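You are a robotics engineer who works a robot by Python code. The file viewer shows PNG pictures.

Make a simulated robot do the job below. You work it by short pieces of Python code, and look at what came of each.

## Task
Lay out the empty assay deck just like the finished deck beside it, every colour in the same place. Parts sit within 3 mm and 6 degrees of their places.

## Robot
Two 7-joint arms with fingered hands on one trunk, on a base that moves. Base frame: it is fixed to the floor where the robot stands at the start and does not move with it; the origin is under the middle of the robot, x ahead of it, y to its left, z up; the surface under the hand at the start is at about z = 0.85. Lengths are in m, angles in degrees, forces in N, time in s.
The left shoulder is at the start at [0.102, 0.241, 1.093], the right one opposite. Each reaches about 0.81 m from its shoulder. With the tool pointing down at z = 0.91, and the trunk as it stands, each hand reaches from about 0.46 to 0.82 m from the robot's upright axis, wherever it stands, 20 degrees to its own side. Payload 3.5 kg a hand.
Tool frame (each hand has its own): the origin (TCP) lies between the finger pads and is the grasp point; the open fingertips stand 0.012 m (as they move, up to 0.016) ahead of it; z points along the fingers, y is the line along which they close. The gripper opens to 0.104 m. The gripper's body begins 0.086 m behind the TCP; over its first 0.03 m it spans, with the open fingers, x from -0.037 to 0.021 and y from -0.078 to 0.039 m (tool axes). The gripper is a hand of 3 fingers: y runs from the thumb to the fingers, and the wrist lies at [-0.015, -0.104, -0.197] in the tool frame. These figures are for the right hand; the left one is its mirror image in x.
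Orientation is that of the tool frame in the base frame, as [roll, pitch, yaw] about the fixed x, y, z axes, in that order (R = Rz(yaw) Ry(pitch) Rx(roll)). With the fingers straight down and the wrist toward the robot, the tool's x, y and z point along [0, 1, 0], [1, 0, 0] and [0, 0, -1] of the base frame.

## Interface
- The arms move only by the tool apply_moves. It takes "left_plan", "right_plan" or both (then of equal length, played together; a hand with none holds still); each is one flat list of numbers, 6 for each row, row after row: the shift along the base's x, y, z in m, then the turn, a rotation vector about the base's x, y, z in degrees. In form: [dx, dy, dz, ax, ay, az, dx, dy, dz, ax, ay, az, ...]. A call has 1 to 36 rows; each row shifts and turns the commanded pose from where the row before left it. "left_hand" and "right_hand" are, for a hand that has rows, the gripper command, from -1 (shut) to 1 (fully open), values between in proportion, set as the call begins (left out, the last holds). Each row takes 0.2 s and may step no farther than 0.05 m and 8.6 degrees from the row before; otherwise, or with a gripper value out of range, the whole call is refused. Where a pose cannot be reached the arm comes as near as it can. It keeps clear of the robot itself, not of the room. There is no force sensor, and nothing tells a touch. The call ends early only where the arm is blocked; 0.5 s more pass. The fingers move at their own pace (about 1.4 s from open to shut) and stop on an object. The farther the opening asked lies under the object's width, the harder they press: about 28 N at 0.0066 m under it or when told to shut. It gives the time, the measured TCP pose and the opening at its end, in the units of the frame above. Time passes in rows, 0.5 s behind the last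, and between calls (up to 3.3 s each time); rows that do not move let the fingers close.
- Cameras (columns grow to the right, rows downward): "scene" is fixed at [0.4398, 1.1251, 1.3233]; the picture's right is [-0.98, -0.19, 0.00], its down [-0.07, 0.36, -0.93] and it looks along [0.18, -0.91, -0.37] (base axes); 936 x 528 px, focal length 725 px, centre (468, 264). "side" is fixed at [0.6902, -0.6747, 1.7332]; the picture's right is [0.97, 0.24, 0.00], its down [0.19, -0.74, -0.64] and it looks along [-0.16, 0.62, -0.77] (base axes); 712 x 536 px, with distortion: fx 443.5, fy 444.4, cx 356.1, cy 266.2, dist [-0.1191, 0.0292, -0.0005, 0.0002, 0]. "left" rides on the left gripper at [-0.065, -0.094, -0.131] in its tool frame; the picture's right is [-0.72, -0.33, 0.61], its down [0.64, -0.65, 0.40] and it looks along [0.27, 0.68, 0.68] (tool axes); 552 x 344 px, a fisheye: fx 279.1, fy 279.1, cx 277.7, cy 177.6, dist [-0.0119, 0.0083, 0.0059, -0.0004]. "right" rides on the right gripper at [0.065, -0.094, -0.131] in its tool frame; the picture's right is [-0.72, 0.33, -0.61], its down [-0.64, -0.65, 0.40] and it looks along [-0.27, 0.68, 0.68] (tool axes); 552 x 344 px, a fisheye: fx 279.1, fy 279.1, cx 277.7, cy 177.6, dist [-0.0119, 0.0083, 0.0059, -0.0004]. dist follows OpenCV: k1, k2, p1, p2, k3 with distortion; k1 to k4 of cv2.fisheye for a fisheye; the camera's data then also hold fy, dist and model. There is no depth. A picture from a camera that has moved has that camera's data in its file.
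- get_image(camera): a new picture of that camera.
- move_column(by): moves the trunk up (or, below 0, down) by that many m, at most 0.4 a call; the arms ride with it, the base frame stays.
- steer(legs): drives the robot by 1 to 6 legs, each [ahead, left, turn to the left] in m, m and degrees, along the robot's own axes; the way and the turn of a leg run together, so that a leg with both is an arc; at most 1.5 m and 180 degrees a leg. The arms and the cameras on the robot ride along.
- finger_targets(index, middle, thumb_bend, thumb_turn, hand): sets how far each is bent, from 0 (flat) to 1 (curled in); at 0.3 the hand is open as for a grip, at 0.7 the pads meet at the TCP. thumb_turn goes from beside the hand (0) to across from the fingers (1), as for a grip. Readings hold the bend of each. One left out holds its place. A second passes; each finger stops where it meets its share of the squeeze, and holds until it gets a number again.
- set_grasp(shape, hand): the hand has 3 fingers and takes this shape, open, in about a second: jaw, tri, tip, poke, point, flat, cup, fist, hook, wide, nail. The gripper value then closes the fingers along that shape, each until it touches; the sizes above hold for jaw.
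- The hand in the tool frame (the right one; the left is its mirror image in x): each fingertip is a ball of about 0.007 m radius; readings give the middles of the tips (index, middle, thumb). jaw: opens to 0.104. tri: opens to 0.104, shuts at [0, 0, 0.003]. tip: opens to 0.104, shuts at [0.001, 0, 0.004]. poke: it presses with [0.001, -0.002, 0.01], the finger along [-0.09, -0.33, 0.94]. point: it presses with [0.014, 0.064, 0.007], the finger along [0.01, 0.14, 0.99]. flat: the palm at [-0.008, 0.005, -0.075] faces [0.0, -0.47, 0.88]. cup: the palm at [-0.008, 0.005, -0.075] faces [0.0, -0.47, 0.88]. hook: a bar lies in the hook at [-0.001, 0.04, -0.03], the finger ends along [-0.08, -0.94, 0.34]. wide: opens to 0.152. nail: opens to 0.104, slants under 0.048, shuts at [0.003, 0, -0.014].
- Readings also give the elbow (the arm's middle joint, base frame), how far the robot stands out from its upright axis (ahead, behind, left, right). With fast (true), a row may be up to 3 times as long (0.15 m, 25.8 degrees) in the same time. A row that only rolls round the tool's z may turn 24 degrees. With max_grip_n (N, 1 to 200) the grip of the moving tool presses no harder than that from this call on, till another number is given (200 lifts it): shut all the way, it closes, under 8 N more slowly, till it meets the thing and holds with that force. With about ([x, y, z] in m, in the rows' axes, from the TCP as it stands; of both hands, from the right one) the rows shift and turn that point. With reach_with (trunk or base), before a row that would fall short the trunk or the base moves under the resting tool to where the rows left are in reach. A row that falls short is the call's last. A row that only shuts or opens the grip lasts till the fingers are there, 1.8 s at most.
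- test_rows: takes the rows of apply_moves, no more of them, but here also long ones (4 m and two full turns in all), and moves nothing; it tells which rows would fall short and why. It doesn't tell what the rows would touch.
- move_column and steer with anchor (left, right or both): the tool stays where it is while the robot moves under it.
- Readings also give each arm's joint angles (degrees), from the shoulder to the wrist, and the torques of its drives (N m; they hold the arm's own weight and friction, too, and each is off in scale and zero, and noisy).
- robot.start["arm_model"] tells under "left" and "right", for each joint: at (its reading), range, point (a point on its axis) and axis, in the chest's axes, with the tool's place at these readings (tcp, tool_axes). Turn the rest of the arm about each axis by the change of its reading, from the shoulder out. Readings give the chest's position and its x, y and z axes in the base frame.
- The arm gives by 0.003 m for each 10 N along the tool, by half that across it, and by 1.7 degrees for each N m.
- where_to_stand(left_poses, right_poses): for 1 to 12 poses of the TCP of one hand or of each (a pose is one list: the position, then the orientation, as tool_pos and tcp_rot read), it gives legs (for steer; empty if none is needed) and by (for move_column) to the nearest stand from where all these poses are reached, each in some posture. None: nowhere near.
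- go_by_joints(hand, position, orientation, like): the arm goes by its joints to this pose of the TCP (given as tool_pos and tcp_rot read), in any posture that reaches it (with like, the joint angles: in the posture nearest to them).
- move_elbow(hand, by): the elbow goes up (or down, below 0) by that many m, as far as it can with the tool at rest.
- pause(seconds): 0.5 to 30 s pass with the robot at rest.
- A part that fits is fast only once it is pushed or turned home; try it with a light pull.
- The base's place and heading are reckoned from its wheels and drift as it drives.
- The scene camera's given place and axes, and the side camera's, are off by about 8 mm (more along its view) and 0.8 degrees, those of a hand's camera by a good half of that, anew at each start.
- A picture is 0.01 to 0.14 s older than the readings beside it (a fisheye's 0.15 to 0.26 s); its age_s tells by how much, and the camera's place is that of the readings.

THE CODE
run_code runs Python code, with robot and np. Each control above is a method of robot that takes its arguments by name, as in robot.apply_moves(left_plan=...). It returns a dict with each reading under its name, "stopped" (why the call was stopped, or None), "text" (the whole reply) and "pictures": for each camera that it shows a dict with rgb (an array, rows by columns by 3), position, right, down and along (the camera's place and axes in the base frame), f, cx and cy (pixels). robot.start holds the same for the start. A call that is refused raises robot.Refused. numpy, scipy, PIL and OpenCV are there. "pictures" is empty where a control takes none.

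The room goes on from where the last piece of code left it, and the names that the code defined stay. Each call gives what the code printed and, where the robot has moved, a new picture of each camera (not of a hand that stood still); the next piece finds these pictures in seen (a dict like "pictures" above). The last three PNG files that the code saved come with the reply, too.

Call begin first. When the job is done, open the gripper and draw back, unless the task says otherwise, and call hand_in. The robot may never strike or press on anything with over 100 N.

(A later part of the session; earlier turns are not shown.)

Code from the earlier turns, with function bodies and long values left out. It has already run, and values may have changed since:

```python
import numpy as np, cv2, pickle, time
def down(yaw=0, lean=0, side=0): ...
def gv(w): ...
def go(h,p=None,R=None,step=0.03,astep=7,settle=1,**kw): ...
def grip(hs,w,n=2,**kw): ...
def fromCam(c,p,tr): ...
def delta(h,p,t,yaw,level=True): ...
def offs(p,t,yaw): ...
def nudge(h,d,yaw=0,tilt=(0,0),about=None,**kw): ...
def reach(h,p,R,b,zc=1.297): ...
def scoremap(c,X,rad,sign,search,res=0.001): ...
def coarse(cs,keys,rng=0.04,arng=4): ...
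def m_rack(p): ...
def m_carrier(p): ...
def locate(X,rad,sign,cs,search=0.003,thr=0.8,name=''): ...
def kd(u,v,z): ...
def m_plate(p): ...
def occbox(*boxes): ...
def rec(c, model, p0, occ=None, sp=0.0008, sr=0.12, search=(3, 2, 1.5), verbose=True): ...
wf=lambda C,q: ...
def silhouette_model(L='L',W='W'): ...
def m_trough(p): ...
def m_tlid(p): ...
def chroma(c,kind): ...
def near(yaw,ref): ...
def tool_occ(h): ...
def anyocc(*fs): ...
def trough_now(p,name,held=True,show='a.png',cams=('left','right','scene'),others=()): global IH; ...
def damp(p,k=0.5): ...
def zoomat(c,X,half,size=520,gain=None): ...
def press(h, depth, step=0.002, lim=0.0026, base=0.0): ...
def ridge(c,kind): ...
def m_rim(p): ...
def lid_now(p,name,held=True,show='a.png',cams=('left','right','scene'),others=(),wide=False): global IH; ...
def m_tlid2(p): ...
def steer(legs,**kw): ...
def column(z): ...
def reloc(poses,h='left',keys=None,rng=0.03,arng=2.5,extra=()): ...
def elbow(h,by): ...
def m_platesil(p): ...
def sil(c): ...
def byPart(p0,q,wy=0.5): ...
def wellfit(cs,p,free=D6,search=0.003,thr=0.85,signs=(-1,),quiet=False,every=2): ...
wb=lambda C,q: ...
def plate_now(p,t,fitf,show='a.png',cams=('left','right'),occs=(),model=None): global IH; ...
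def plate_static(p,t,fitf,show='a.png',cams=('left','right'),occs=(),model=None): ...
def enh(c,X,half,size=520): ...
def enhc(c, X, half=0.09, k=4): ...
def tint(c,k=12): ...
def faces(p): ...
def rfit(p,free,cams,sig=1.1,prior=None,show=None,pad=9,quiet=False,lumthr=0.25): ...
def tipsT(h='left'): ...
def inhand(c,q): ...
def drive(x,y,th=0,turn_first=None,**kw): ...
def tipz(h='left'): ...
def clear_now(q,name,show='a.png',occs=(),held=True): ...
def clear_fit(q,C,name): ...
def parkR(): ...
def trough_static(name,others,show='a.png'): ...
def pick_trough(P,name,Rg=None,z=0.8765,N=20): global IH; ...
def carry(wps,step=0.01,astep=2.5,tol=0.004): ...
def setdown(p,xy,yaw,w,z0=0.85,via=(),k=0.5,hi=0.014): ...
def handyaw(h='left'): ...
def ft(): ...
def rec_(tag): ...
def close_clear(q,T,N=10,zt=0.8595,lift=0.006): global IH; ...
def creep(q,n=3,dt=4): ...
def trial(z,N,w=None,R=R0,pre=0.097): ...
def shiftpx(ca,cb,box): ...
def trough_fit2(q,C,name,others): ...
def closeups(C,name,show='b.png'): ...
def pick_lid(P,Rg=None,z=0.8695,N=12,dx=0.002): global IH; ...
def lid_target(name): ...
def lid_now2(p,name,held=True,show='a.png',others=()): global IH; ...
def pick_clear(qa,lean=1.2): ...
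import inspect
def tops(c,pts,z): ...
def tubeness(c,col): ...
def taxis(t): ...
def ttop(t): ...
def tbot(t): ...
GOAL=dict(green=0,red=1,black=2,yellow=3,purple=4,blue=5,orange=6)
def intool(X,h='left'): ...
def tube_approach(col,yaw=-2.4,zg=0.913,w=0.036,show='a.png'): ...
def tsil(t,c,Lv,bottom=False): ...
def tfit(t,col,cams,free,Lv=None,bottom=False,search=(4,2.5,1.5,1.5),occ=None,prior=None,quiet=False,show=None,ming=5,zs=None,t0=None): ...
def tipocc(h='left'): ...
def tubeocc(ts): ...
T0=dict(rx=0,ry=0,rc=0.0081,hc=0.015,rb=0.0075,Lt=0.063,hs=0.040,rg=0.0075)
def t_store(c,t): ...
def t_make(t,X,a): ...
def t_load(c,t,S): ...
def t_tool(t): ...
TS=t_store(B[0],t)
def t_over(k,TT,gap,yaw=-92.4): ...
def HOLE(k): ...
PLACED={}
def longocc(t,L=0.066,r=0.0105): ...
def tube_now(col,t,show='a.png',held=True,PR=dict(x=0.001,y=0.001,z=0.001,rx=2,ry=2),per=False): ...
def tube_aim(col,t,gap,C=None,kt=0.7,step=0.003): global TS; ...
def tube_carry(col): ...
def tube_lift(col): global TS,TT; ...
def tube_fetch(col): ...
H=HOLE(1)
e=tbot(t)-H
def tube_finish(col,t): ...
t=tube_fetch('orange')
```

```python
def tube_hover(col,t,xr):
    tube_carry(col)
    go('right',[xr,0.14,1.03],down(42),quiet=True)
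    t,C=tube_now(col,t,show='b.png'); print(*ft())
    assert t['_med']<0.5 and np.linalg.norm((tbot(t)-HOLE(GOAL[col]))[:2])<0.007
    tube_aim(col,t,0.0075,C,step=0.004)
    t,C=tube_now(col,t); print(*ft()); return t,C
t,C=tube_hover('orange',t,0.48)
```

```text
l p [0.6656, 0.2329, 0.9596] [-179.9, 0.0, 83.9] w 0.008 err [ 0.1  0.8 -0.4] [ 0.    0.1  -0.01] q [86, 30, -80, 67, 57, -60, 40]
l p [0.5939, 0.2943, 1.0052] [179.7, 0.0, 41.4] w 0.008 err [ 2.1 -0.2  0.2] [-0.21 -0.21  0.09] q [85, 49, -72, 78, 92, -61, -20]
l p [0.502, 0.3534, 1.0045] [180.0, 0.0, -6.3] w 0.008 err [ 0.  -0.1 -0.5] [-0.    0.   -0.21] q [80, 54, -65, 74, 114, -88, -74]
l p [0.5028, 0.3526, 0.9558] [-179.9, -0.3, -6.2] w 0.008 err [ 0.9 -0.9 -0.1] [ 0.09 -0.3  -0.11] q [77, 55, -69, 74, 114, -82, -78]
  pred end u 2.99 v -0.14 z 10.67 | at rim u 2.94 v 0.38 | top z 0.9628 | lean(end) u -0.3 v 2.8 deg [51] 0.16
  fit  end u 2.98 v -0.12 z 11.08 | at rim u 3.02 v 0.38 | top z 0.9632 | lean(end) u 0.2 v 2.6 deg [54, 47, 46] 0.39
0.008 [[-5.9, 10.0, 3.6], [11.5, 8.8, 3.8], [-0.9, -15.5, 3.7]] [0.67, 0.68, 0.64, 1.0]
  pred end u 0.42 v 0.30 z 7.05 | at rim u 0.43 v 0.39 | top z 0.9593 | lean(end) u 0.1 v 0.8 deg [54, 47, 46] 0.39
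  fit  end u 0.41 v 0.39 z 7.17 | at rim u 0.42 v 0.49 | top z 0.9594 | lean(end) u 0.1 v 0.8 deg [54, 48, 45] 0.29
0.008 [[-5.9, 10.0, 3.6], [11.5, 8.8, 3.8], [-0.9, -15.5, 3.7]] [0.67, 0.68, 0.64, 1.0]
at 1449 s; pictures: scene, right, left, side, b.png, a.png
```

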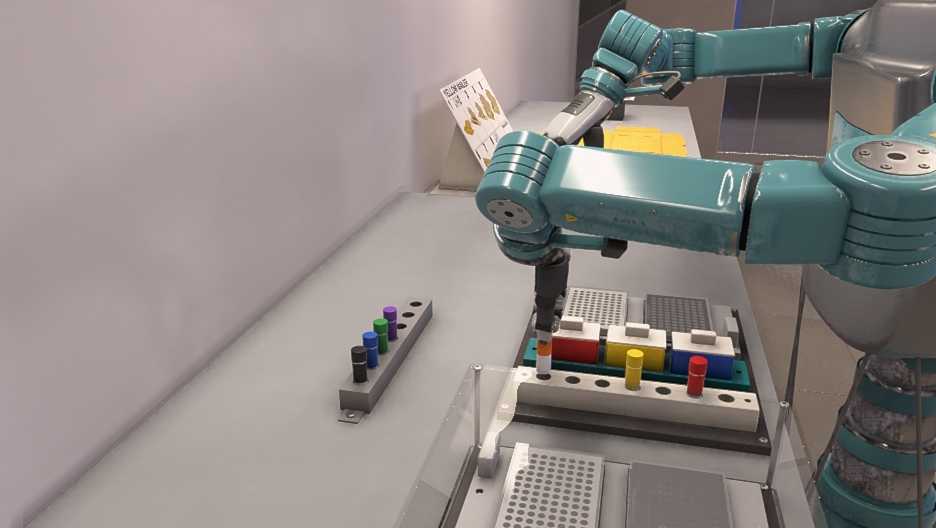

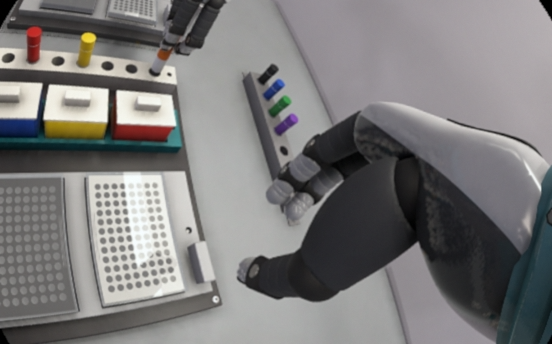

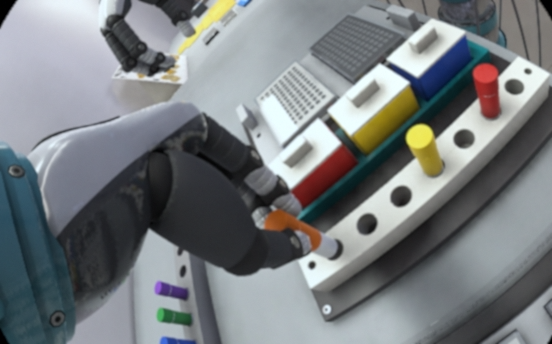

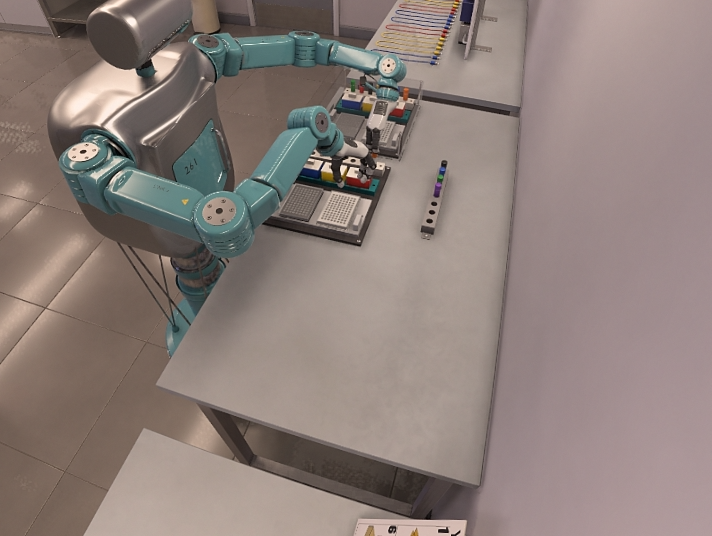

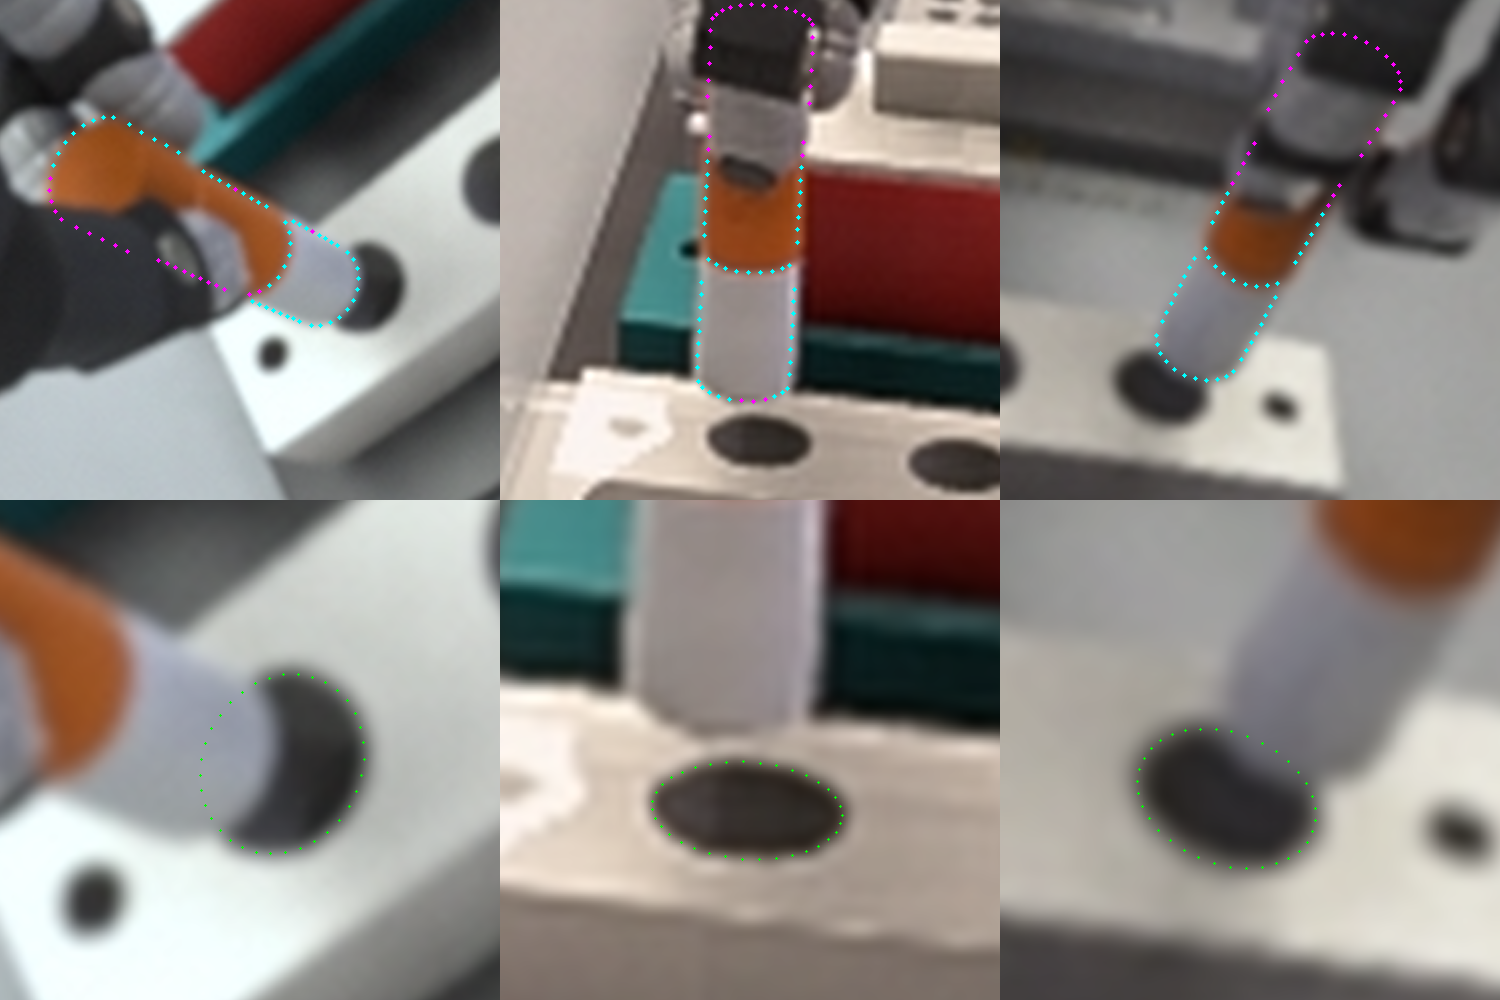

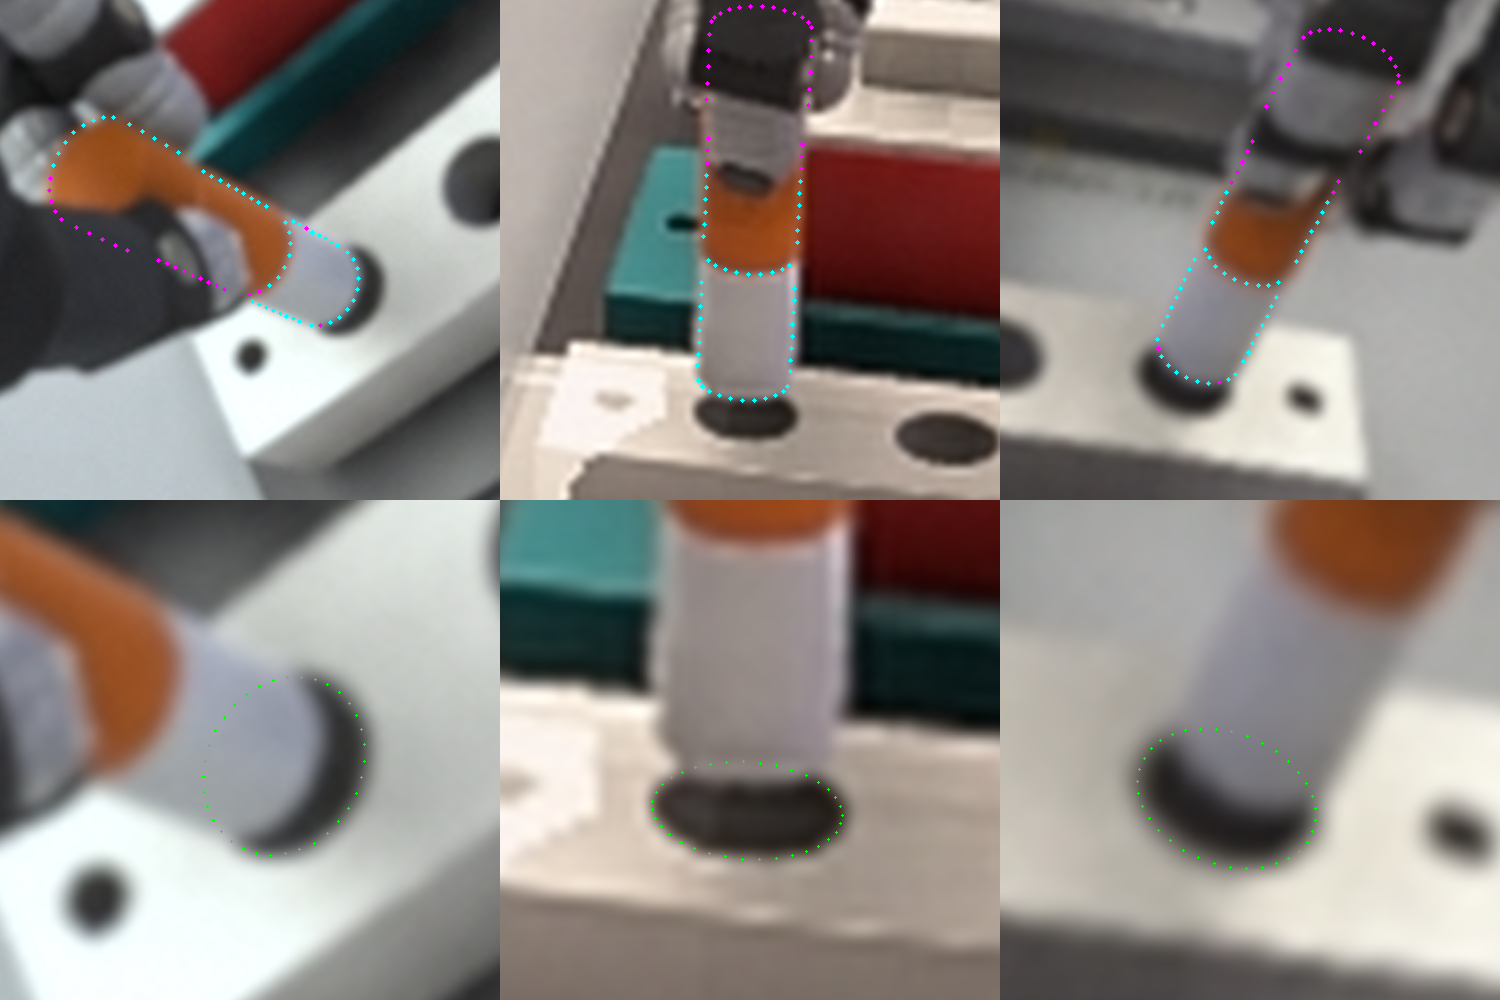

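```python
def tube_enter(col,t,C):
    global TS
    TS=t_store(C[0],t); H=HOLE(GOAL[col]); e=tbot(t)-H
    nudge('left',[-e[0]*0.6,-e[1]*0.6,0.002-e[2]],step=0.003,quiet=True)
    done,lag=press('left',0.005,step=0.0017,lim=0.002)
    t,C=tube_now(col,t,show='b.png'); print(*ft())
    e=tbot(t)-H; ok=done>0.0045 and e[2]<-0.0017 and np.hypot(e[0],e[1])<0.0013 and np.degrees(np.arccos(-taxis(t)[2]))<3
    return t,ok
t,ok=tube_enter('orange',t,C); print(ok)
if ok: t=tube_finish('orange',t)
```

```text
pressed 5.0 of 5.0 mm, lag [np.float64(-0.4), np.float64(-1.1), np.float64(-1.7)]
  pred end u 0.44 v -0.51 z -3.26 | at rim u 0.44 v -0.55 | top z 0.9490 | lean(end) u 0.1 v 0.7 deg [54, 48, 45] 0.29
  fit  end u 0.54 v -0.34 z -2.55 | at rim u 0.51 v -0.35 | top z 0.9497 | lean(end) u 0.6 v 0.1 deg [35, 29, 28] 0.26
0.008 [[-5.9, 10.0, 3.6], [11.5, 8.8, 3.8], [-0.9, -15.5, 3.7]] [0.67, 0.68, 0.64, 1.0]
True
  pressed 18.2 of 18.2 mm, lag [np.float64(-0.4), np.float64(-1.1), np.float64(-0.5), np.float64(0.2), np.float64(0.3), np.float64(0.5), np.float64(0.5)]
  pressed 2.0 of 2.0 mm, lag [np.float64(1.2), np.float64(1.4)]
0.0325 [[-6.8, 24.6, 3.3], [11.3, 24.2, 4.0], [0.4, -24.9, 2.9]] [0.57, 0.57, 0.57, 1.0]
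  fit  end u 0.25 v 0.70 z -20.07 | at rim u 0.19 v 0.14 | top z 0.9321 | lean(end) u 0.2 v 1.6 deg [41, 40, 41] 0.29
at 1462 s; pictures: scene, left, side, b.png, a.png
```

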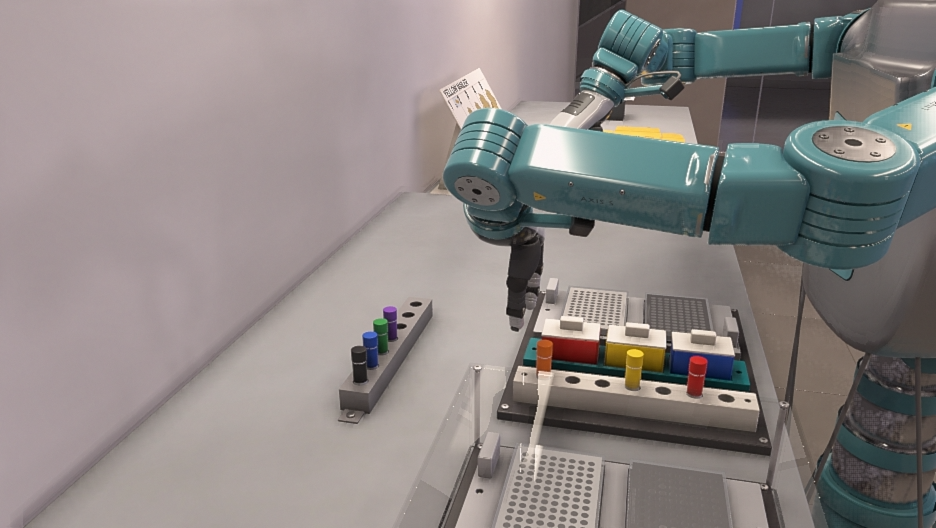

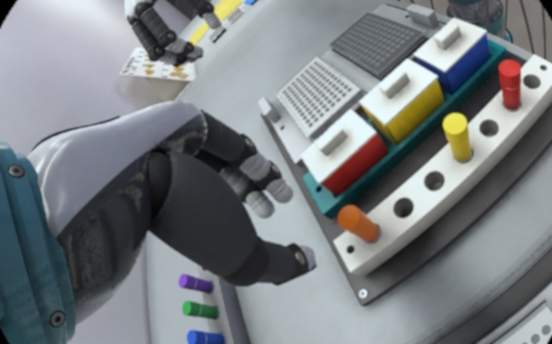

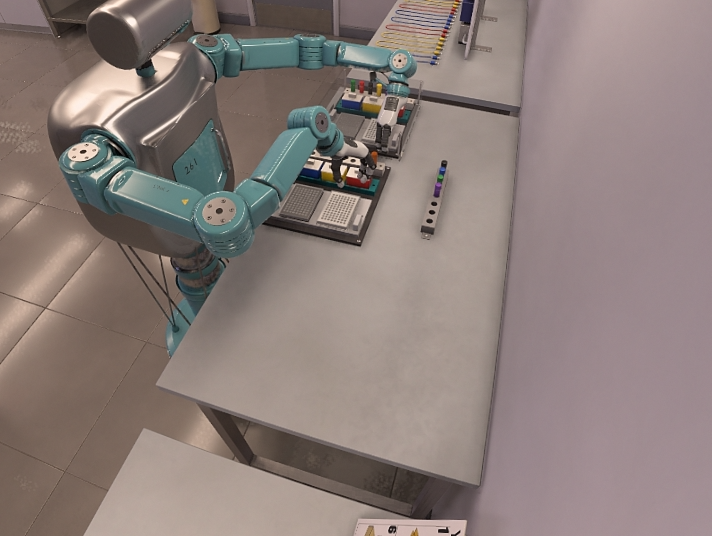

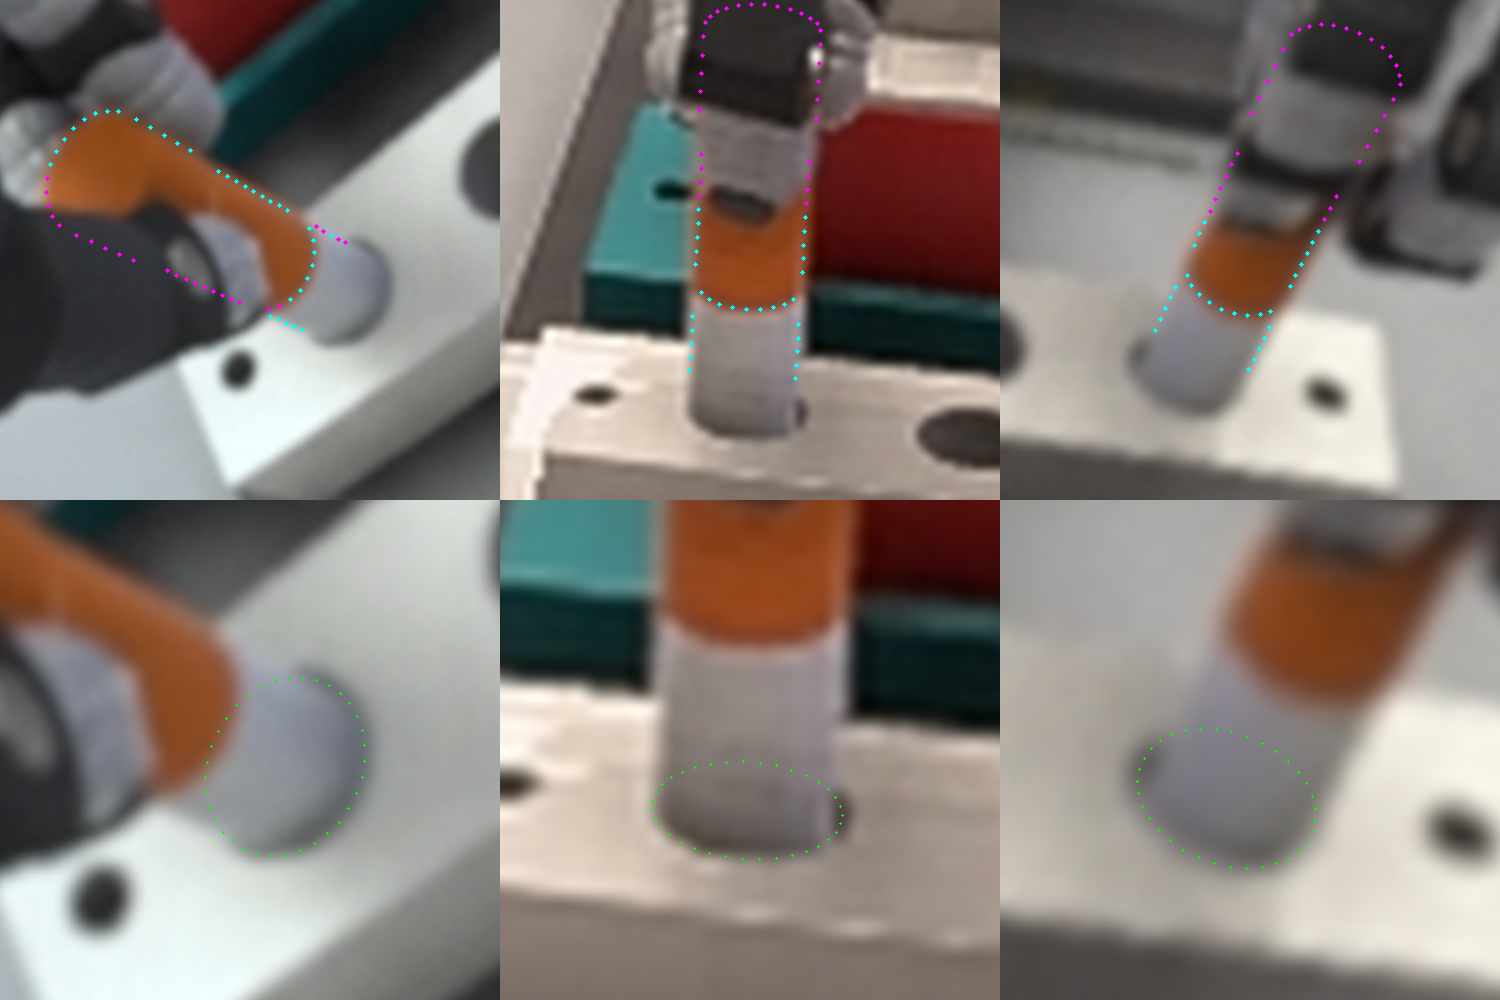

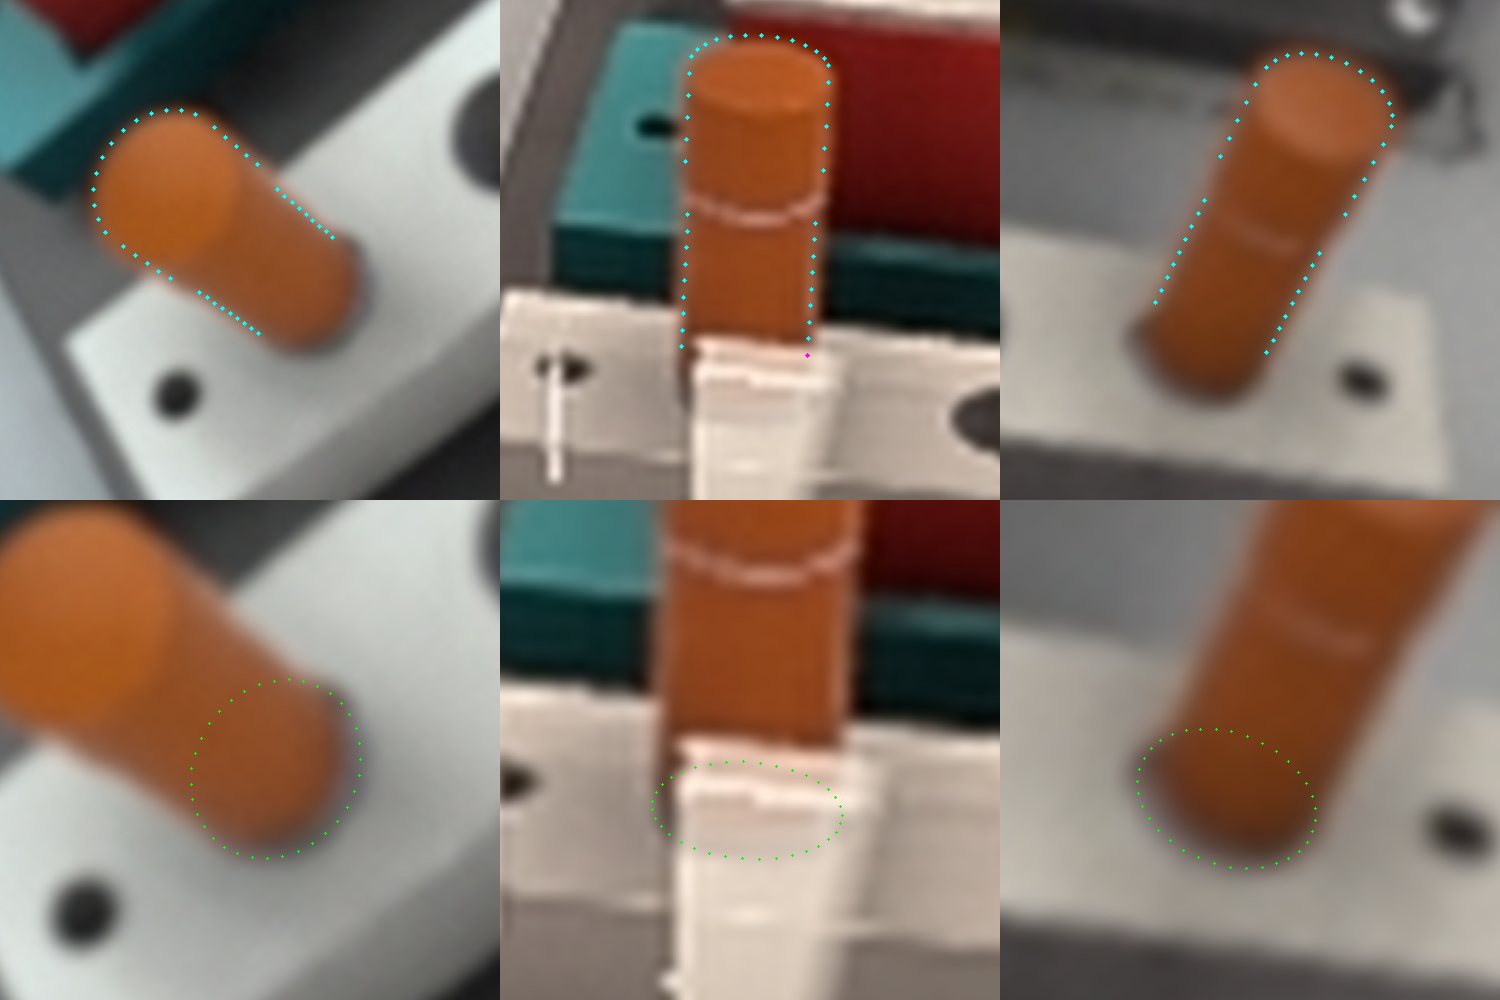

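```python
go('right',[0.43,0.14,1.03],down(42),quiet=True)
t=tube_fetch('purple'); t,C=tube_hover('purple',t,0.43)
```

```text
purple {'x': 0.689, 'y': 0.3108} [28] med 0.12
  in tool [-1.5  0.7  9.1]
l p [0.7004, 0.2659, 0.9139] [-179.7, 0.2, 83.7] w 0.0346 err [1.7 0.6 0.9] [-0.19  0.31 -0.21] q [84, 25, -82, 48, 64, -49, 27]
purple {'x': 0.6891, 'y': 0.3108} [23] med 0.20
  in tool [ 0.1 -1.1 -4.8] 0.0346 [[-5.8, 25.3, 3.2], [11.4, 25.1, 3.7], [-0.3, -26.5, 3.8]] [0.56, 0.56, 0.57, 1.0]
0.0092 [[-6.5, 10.0, 4.0], [11.3, 10.4, 4.6], [0.0, -15.4, 2.5]] [0.67, 0.68, 0.65, 1.0]
purple {'x': 0.6901, 'y': 0.3116, 'z': 0.9522, 'rx': 0.11, 'ry': 2.18} [56, 56] med 0.48
  in tool [ 0.1  2.3 -6.8] [ 0.  -1.9] 0.0091 [[-6.5, 10.0, 4.0], [11.3, 10.4, 4.6], [0.0, -15.4, 2.5]] [0.68, 0.68, 0.65, 1.0]
l p [0.669, 0.2691, 0.9596] [-179.8, 0.1, 83.8] w 0.0091 err [ 0.2  1.8 -0.4] [-0.09  0.2  -0.11] q [87, 34, -84, 66, 62, -57, 37]
l p [0.5919, 0.311, 1.0039] [179.6, 0.0, 41.5] w 0.0091 err [-1.  -1.3 -1.1] [-0.28 -0.28  0.19] q [86, 51, -75, 77, 95, -60, -23]
l p [0.4366, 0.3641, 1.0055] [179.9, 0.0, -5.9] w 0.0083 err [0.8 0.3 0.5] [-0.1   0.    0.19] q [79, 68, -68, 94, 118, -81, -69]
l p [0.4356, 0.3633, 0.9551] [-180.0, 0.0, -5.9] w 0.0083 err [-0.1 -0.6 -0.6] [ 0.   -0.    0.19] q [75, 68, -73, 93, 117, -75, -74]
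  pred end u 2.95 v 0.90 z 8.74 | at rim u 2.94 v 1.21 | top z 0.9609 | lean(end) u -0.1 v 2.0 deg [53] 0.19
  fit  end u 2.08 v 1.50 z 8.68 | at rim u 1.99 v 1.97 | top z 0.9608 | lean(end) u -0.6 v 3.1 deg [54, 53, 45] 0.25
0.0083 [[-7.7, 10.0, 4.7], [8.8, 10.2, 3.6], [-0.6, -13.9, 3.4]] [0.67, 0.67, 0.65, 1.0]
  pred end u 0.21 v 0.62 z 7.67 | at rim u 0.20 v 0.77 | top z 0.9599 | lean(end) u -0.1 v 1.1 deg [54, 53, 45] 0.25
  fit  end u 0.29 v 0.67 z 7.56 | at rim u 0.30 v 0.85 | top z 0.9598 | lean(end) u 0.1 v 1.3 deg [53, 52, 44] 0.28
0.0083 [[-7.7, 10.0, 4.7], [8.8, 10.2, 3.6], [-0.6, -13.9, 3.4]] [0.67, 0.67, 0.65, 1.0]
at 1486 s; pictures: scene, right, left, side, b.png, a.png
```

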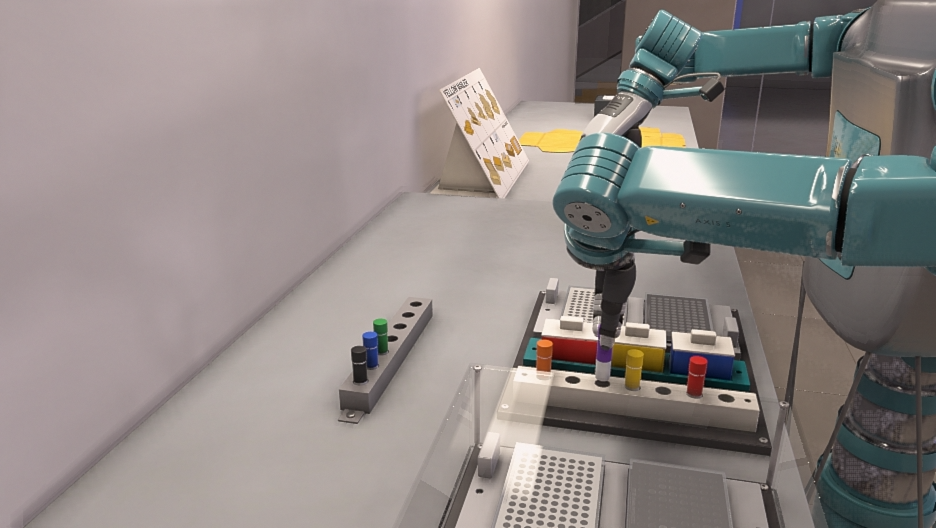

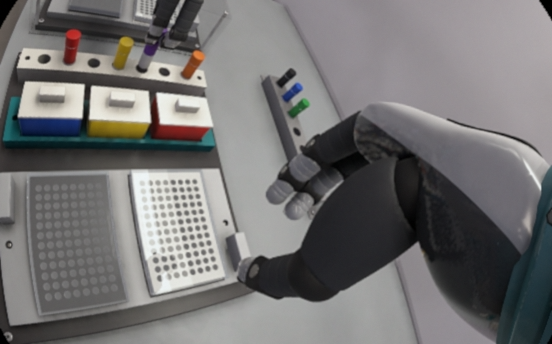

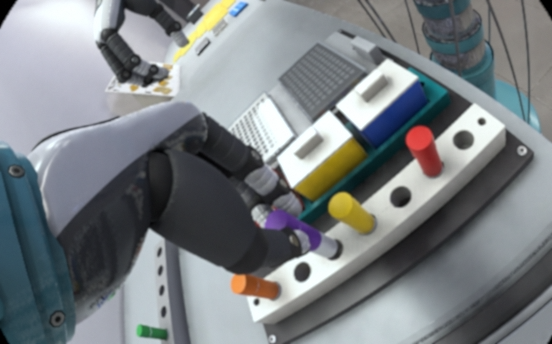

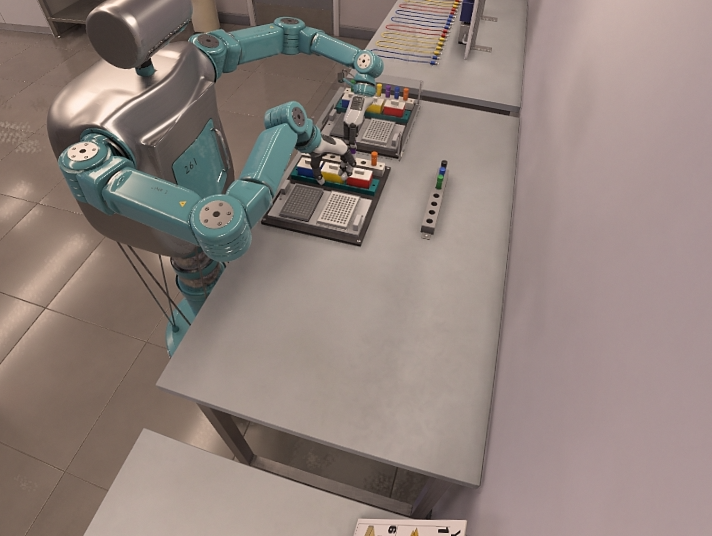

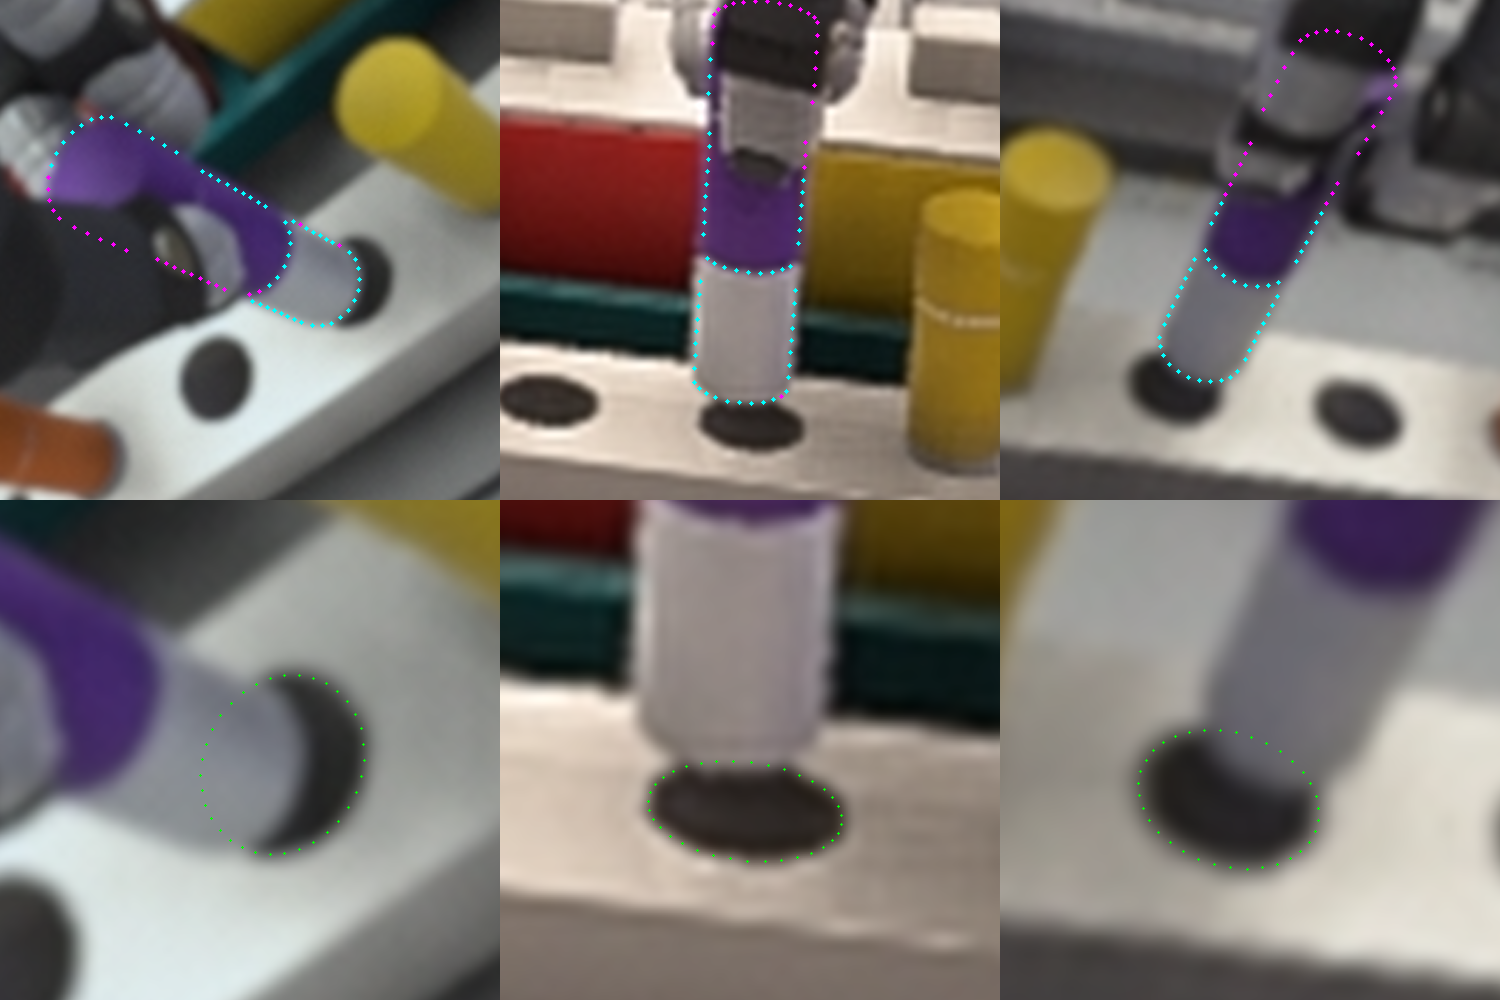

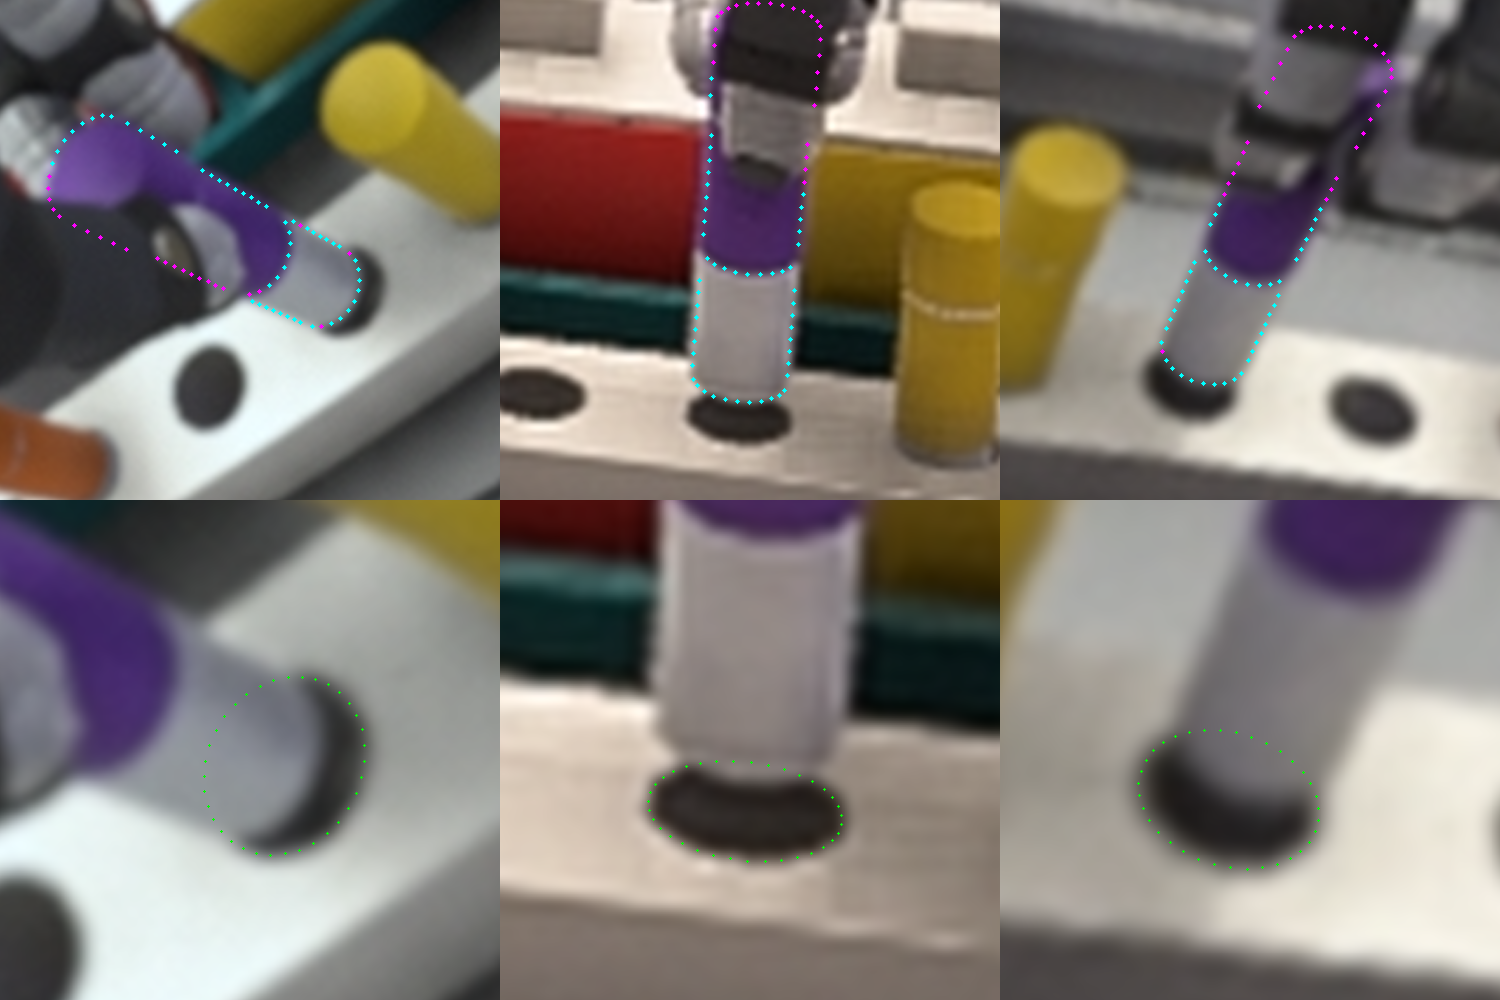

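```python
t,ok=tube_enter('purple',t,C); print(ok)
if ok: t=tube_finish('purple',t)
```

```text
pressed 5.0 of 5.0 mm, lag [np.float64(-0.5), np.float64(-0.4), np.float64(-0.3)]
  pred end u -0.44 v 0.38 z -2.88 | at rim u -0.44 v 0.31 | top z 0.9493 | lean(end) u -0.0 v 1.4 deg [53, 52, 44] 0.28
  fit  end u -0.34 v 0.55 z -2.43 | at rim u -0.35 v 0.50 | top z 0.9498 | lean(end) u 0.3 v 1.2 deg [40, 37, 30] 0.25
0.0083 [[-7.7, 10.0, 4.7], [8.8, 10.2, 3.6], [-0.6, -13.9, 3.4]] [0.67, 0.67, 0.65, 1.0]
True
  pressed 18.3 of 18.3 mm, lag [np.float64(-1.2), np.float64(-0.9), np.float64(0.5), np.float64(-0.6), np.float64(0.1), np.float64(-0.4), np.float64(-0.1)]
  pressed 2.0 of 2.0 mm, lag [np.float64(0.8), np.float64(1.5)]
0.0325 [[-6.0, 23.8, 5.4], [12.0, 24.4, 4.0], [0.4, -25.1, 3.0]] [0.56, 0.57, 0.57, 1.0]
  fit  end u -0.39 v 0.19 z -20.12 | at rim u -0.34 v -0.16 | top z 0.9321 | lean(end) u -0.1 v 1.0 deg [41, 41, 41] 0.25
at 1499 s; pictures: scene, left, side, b.png, a.png
```

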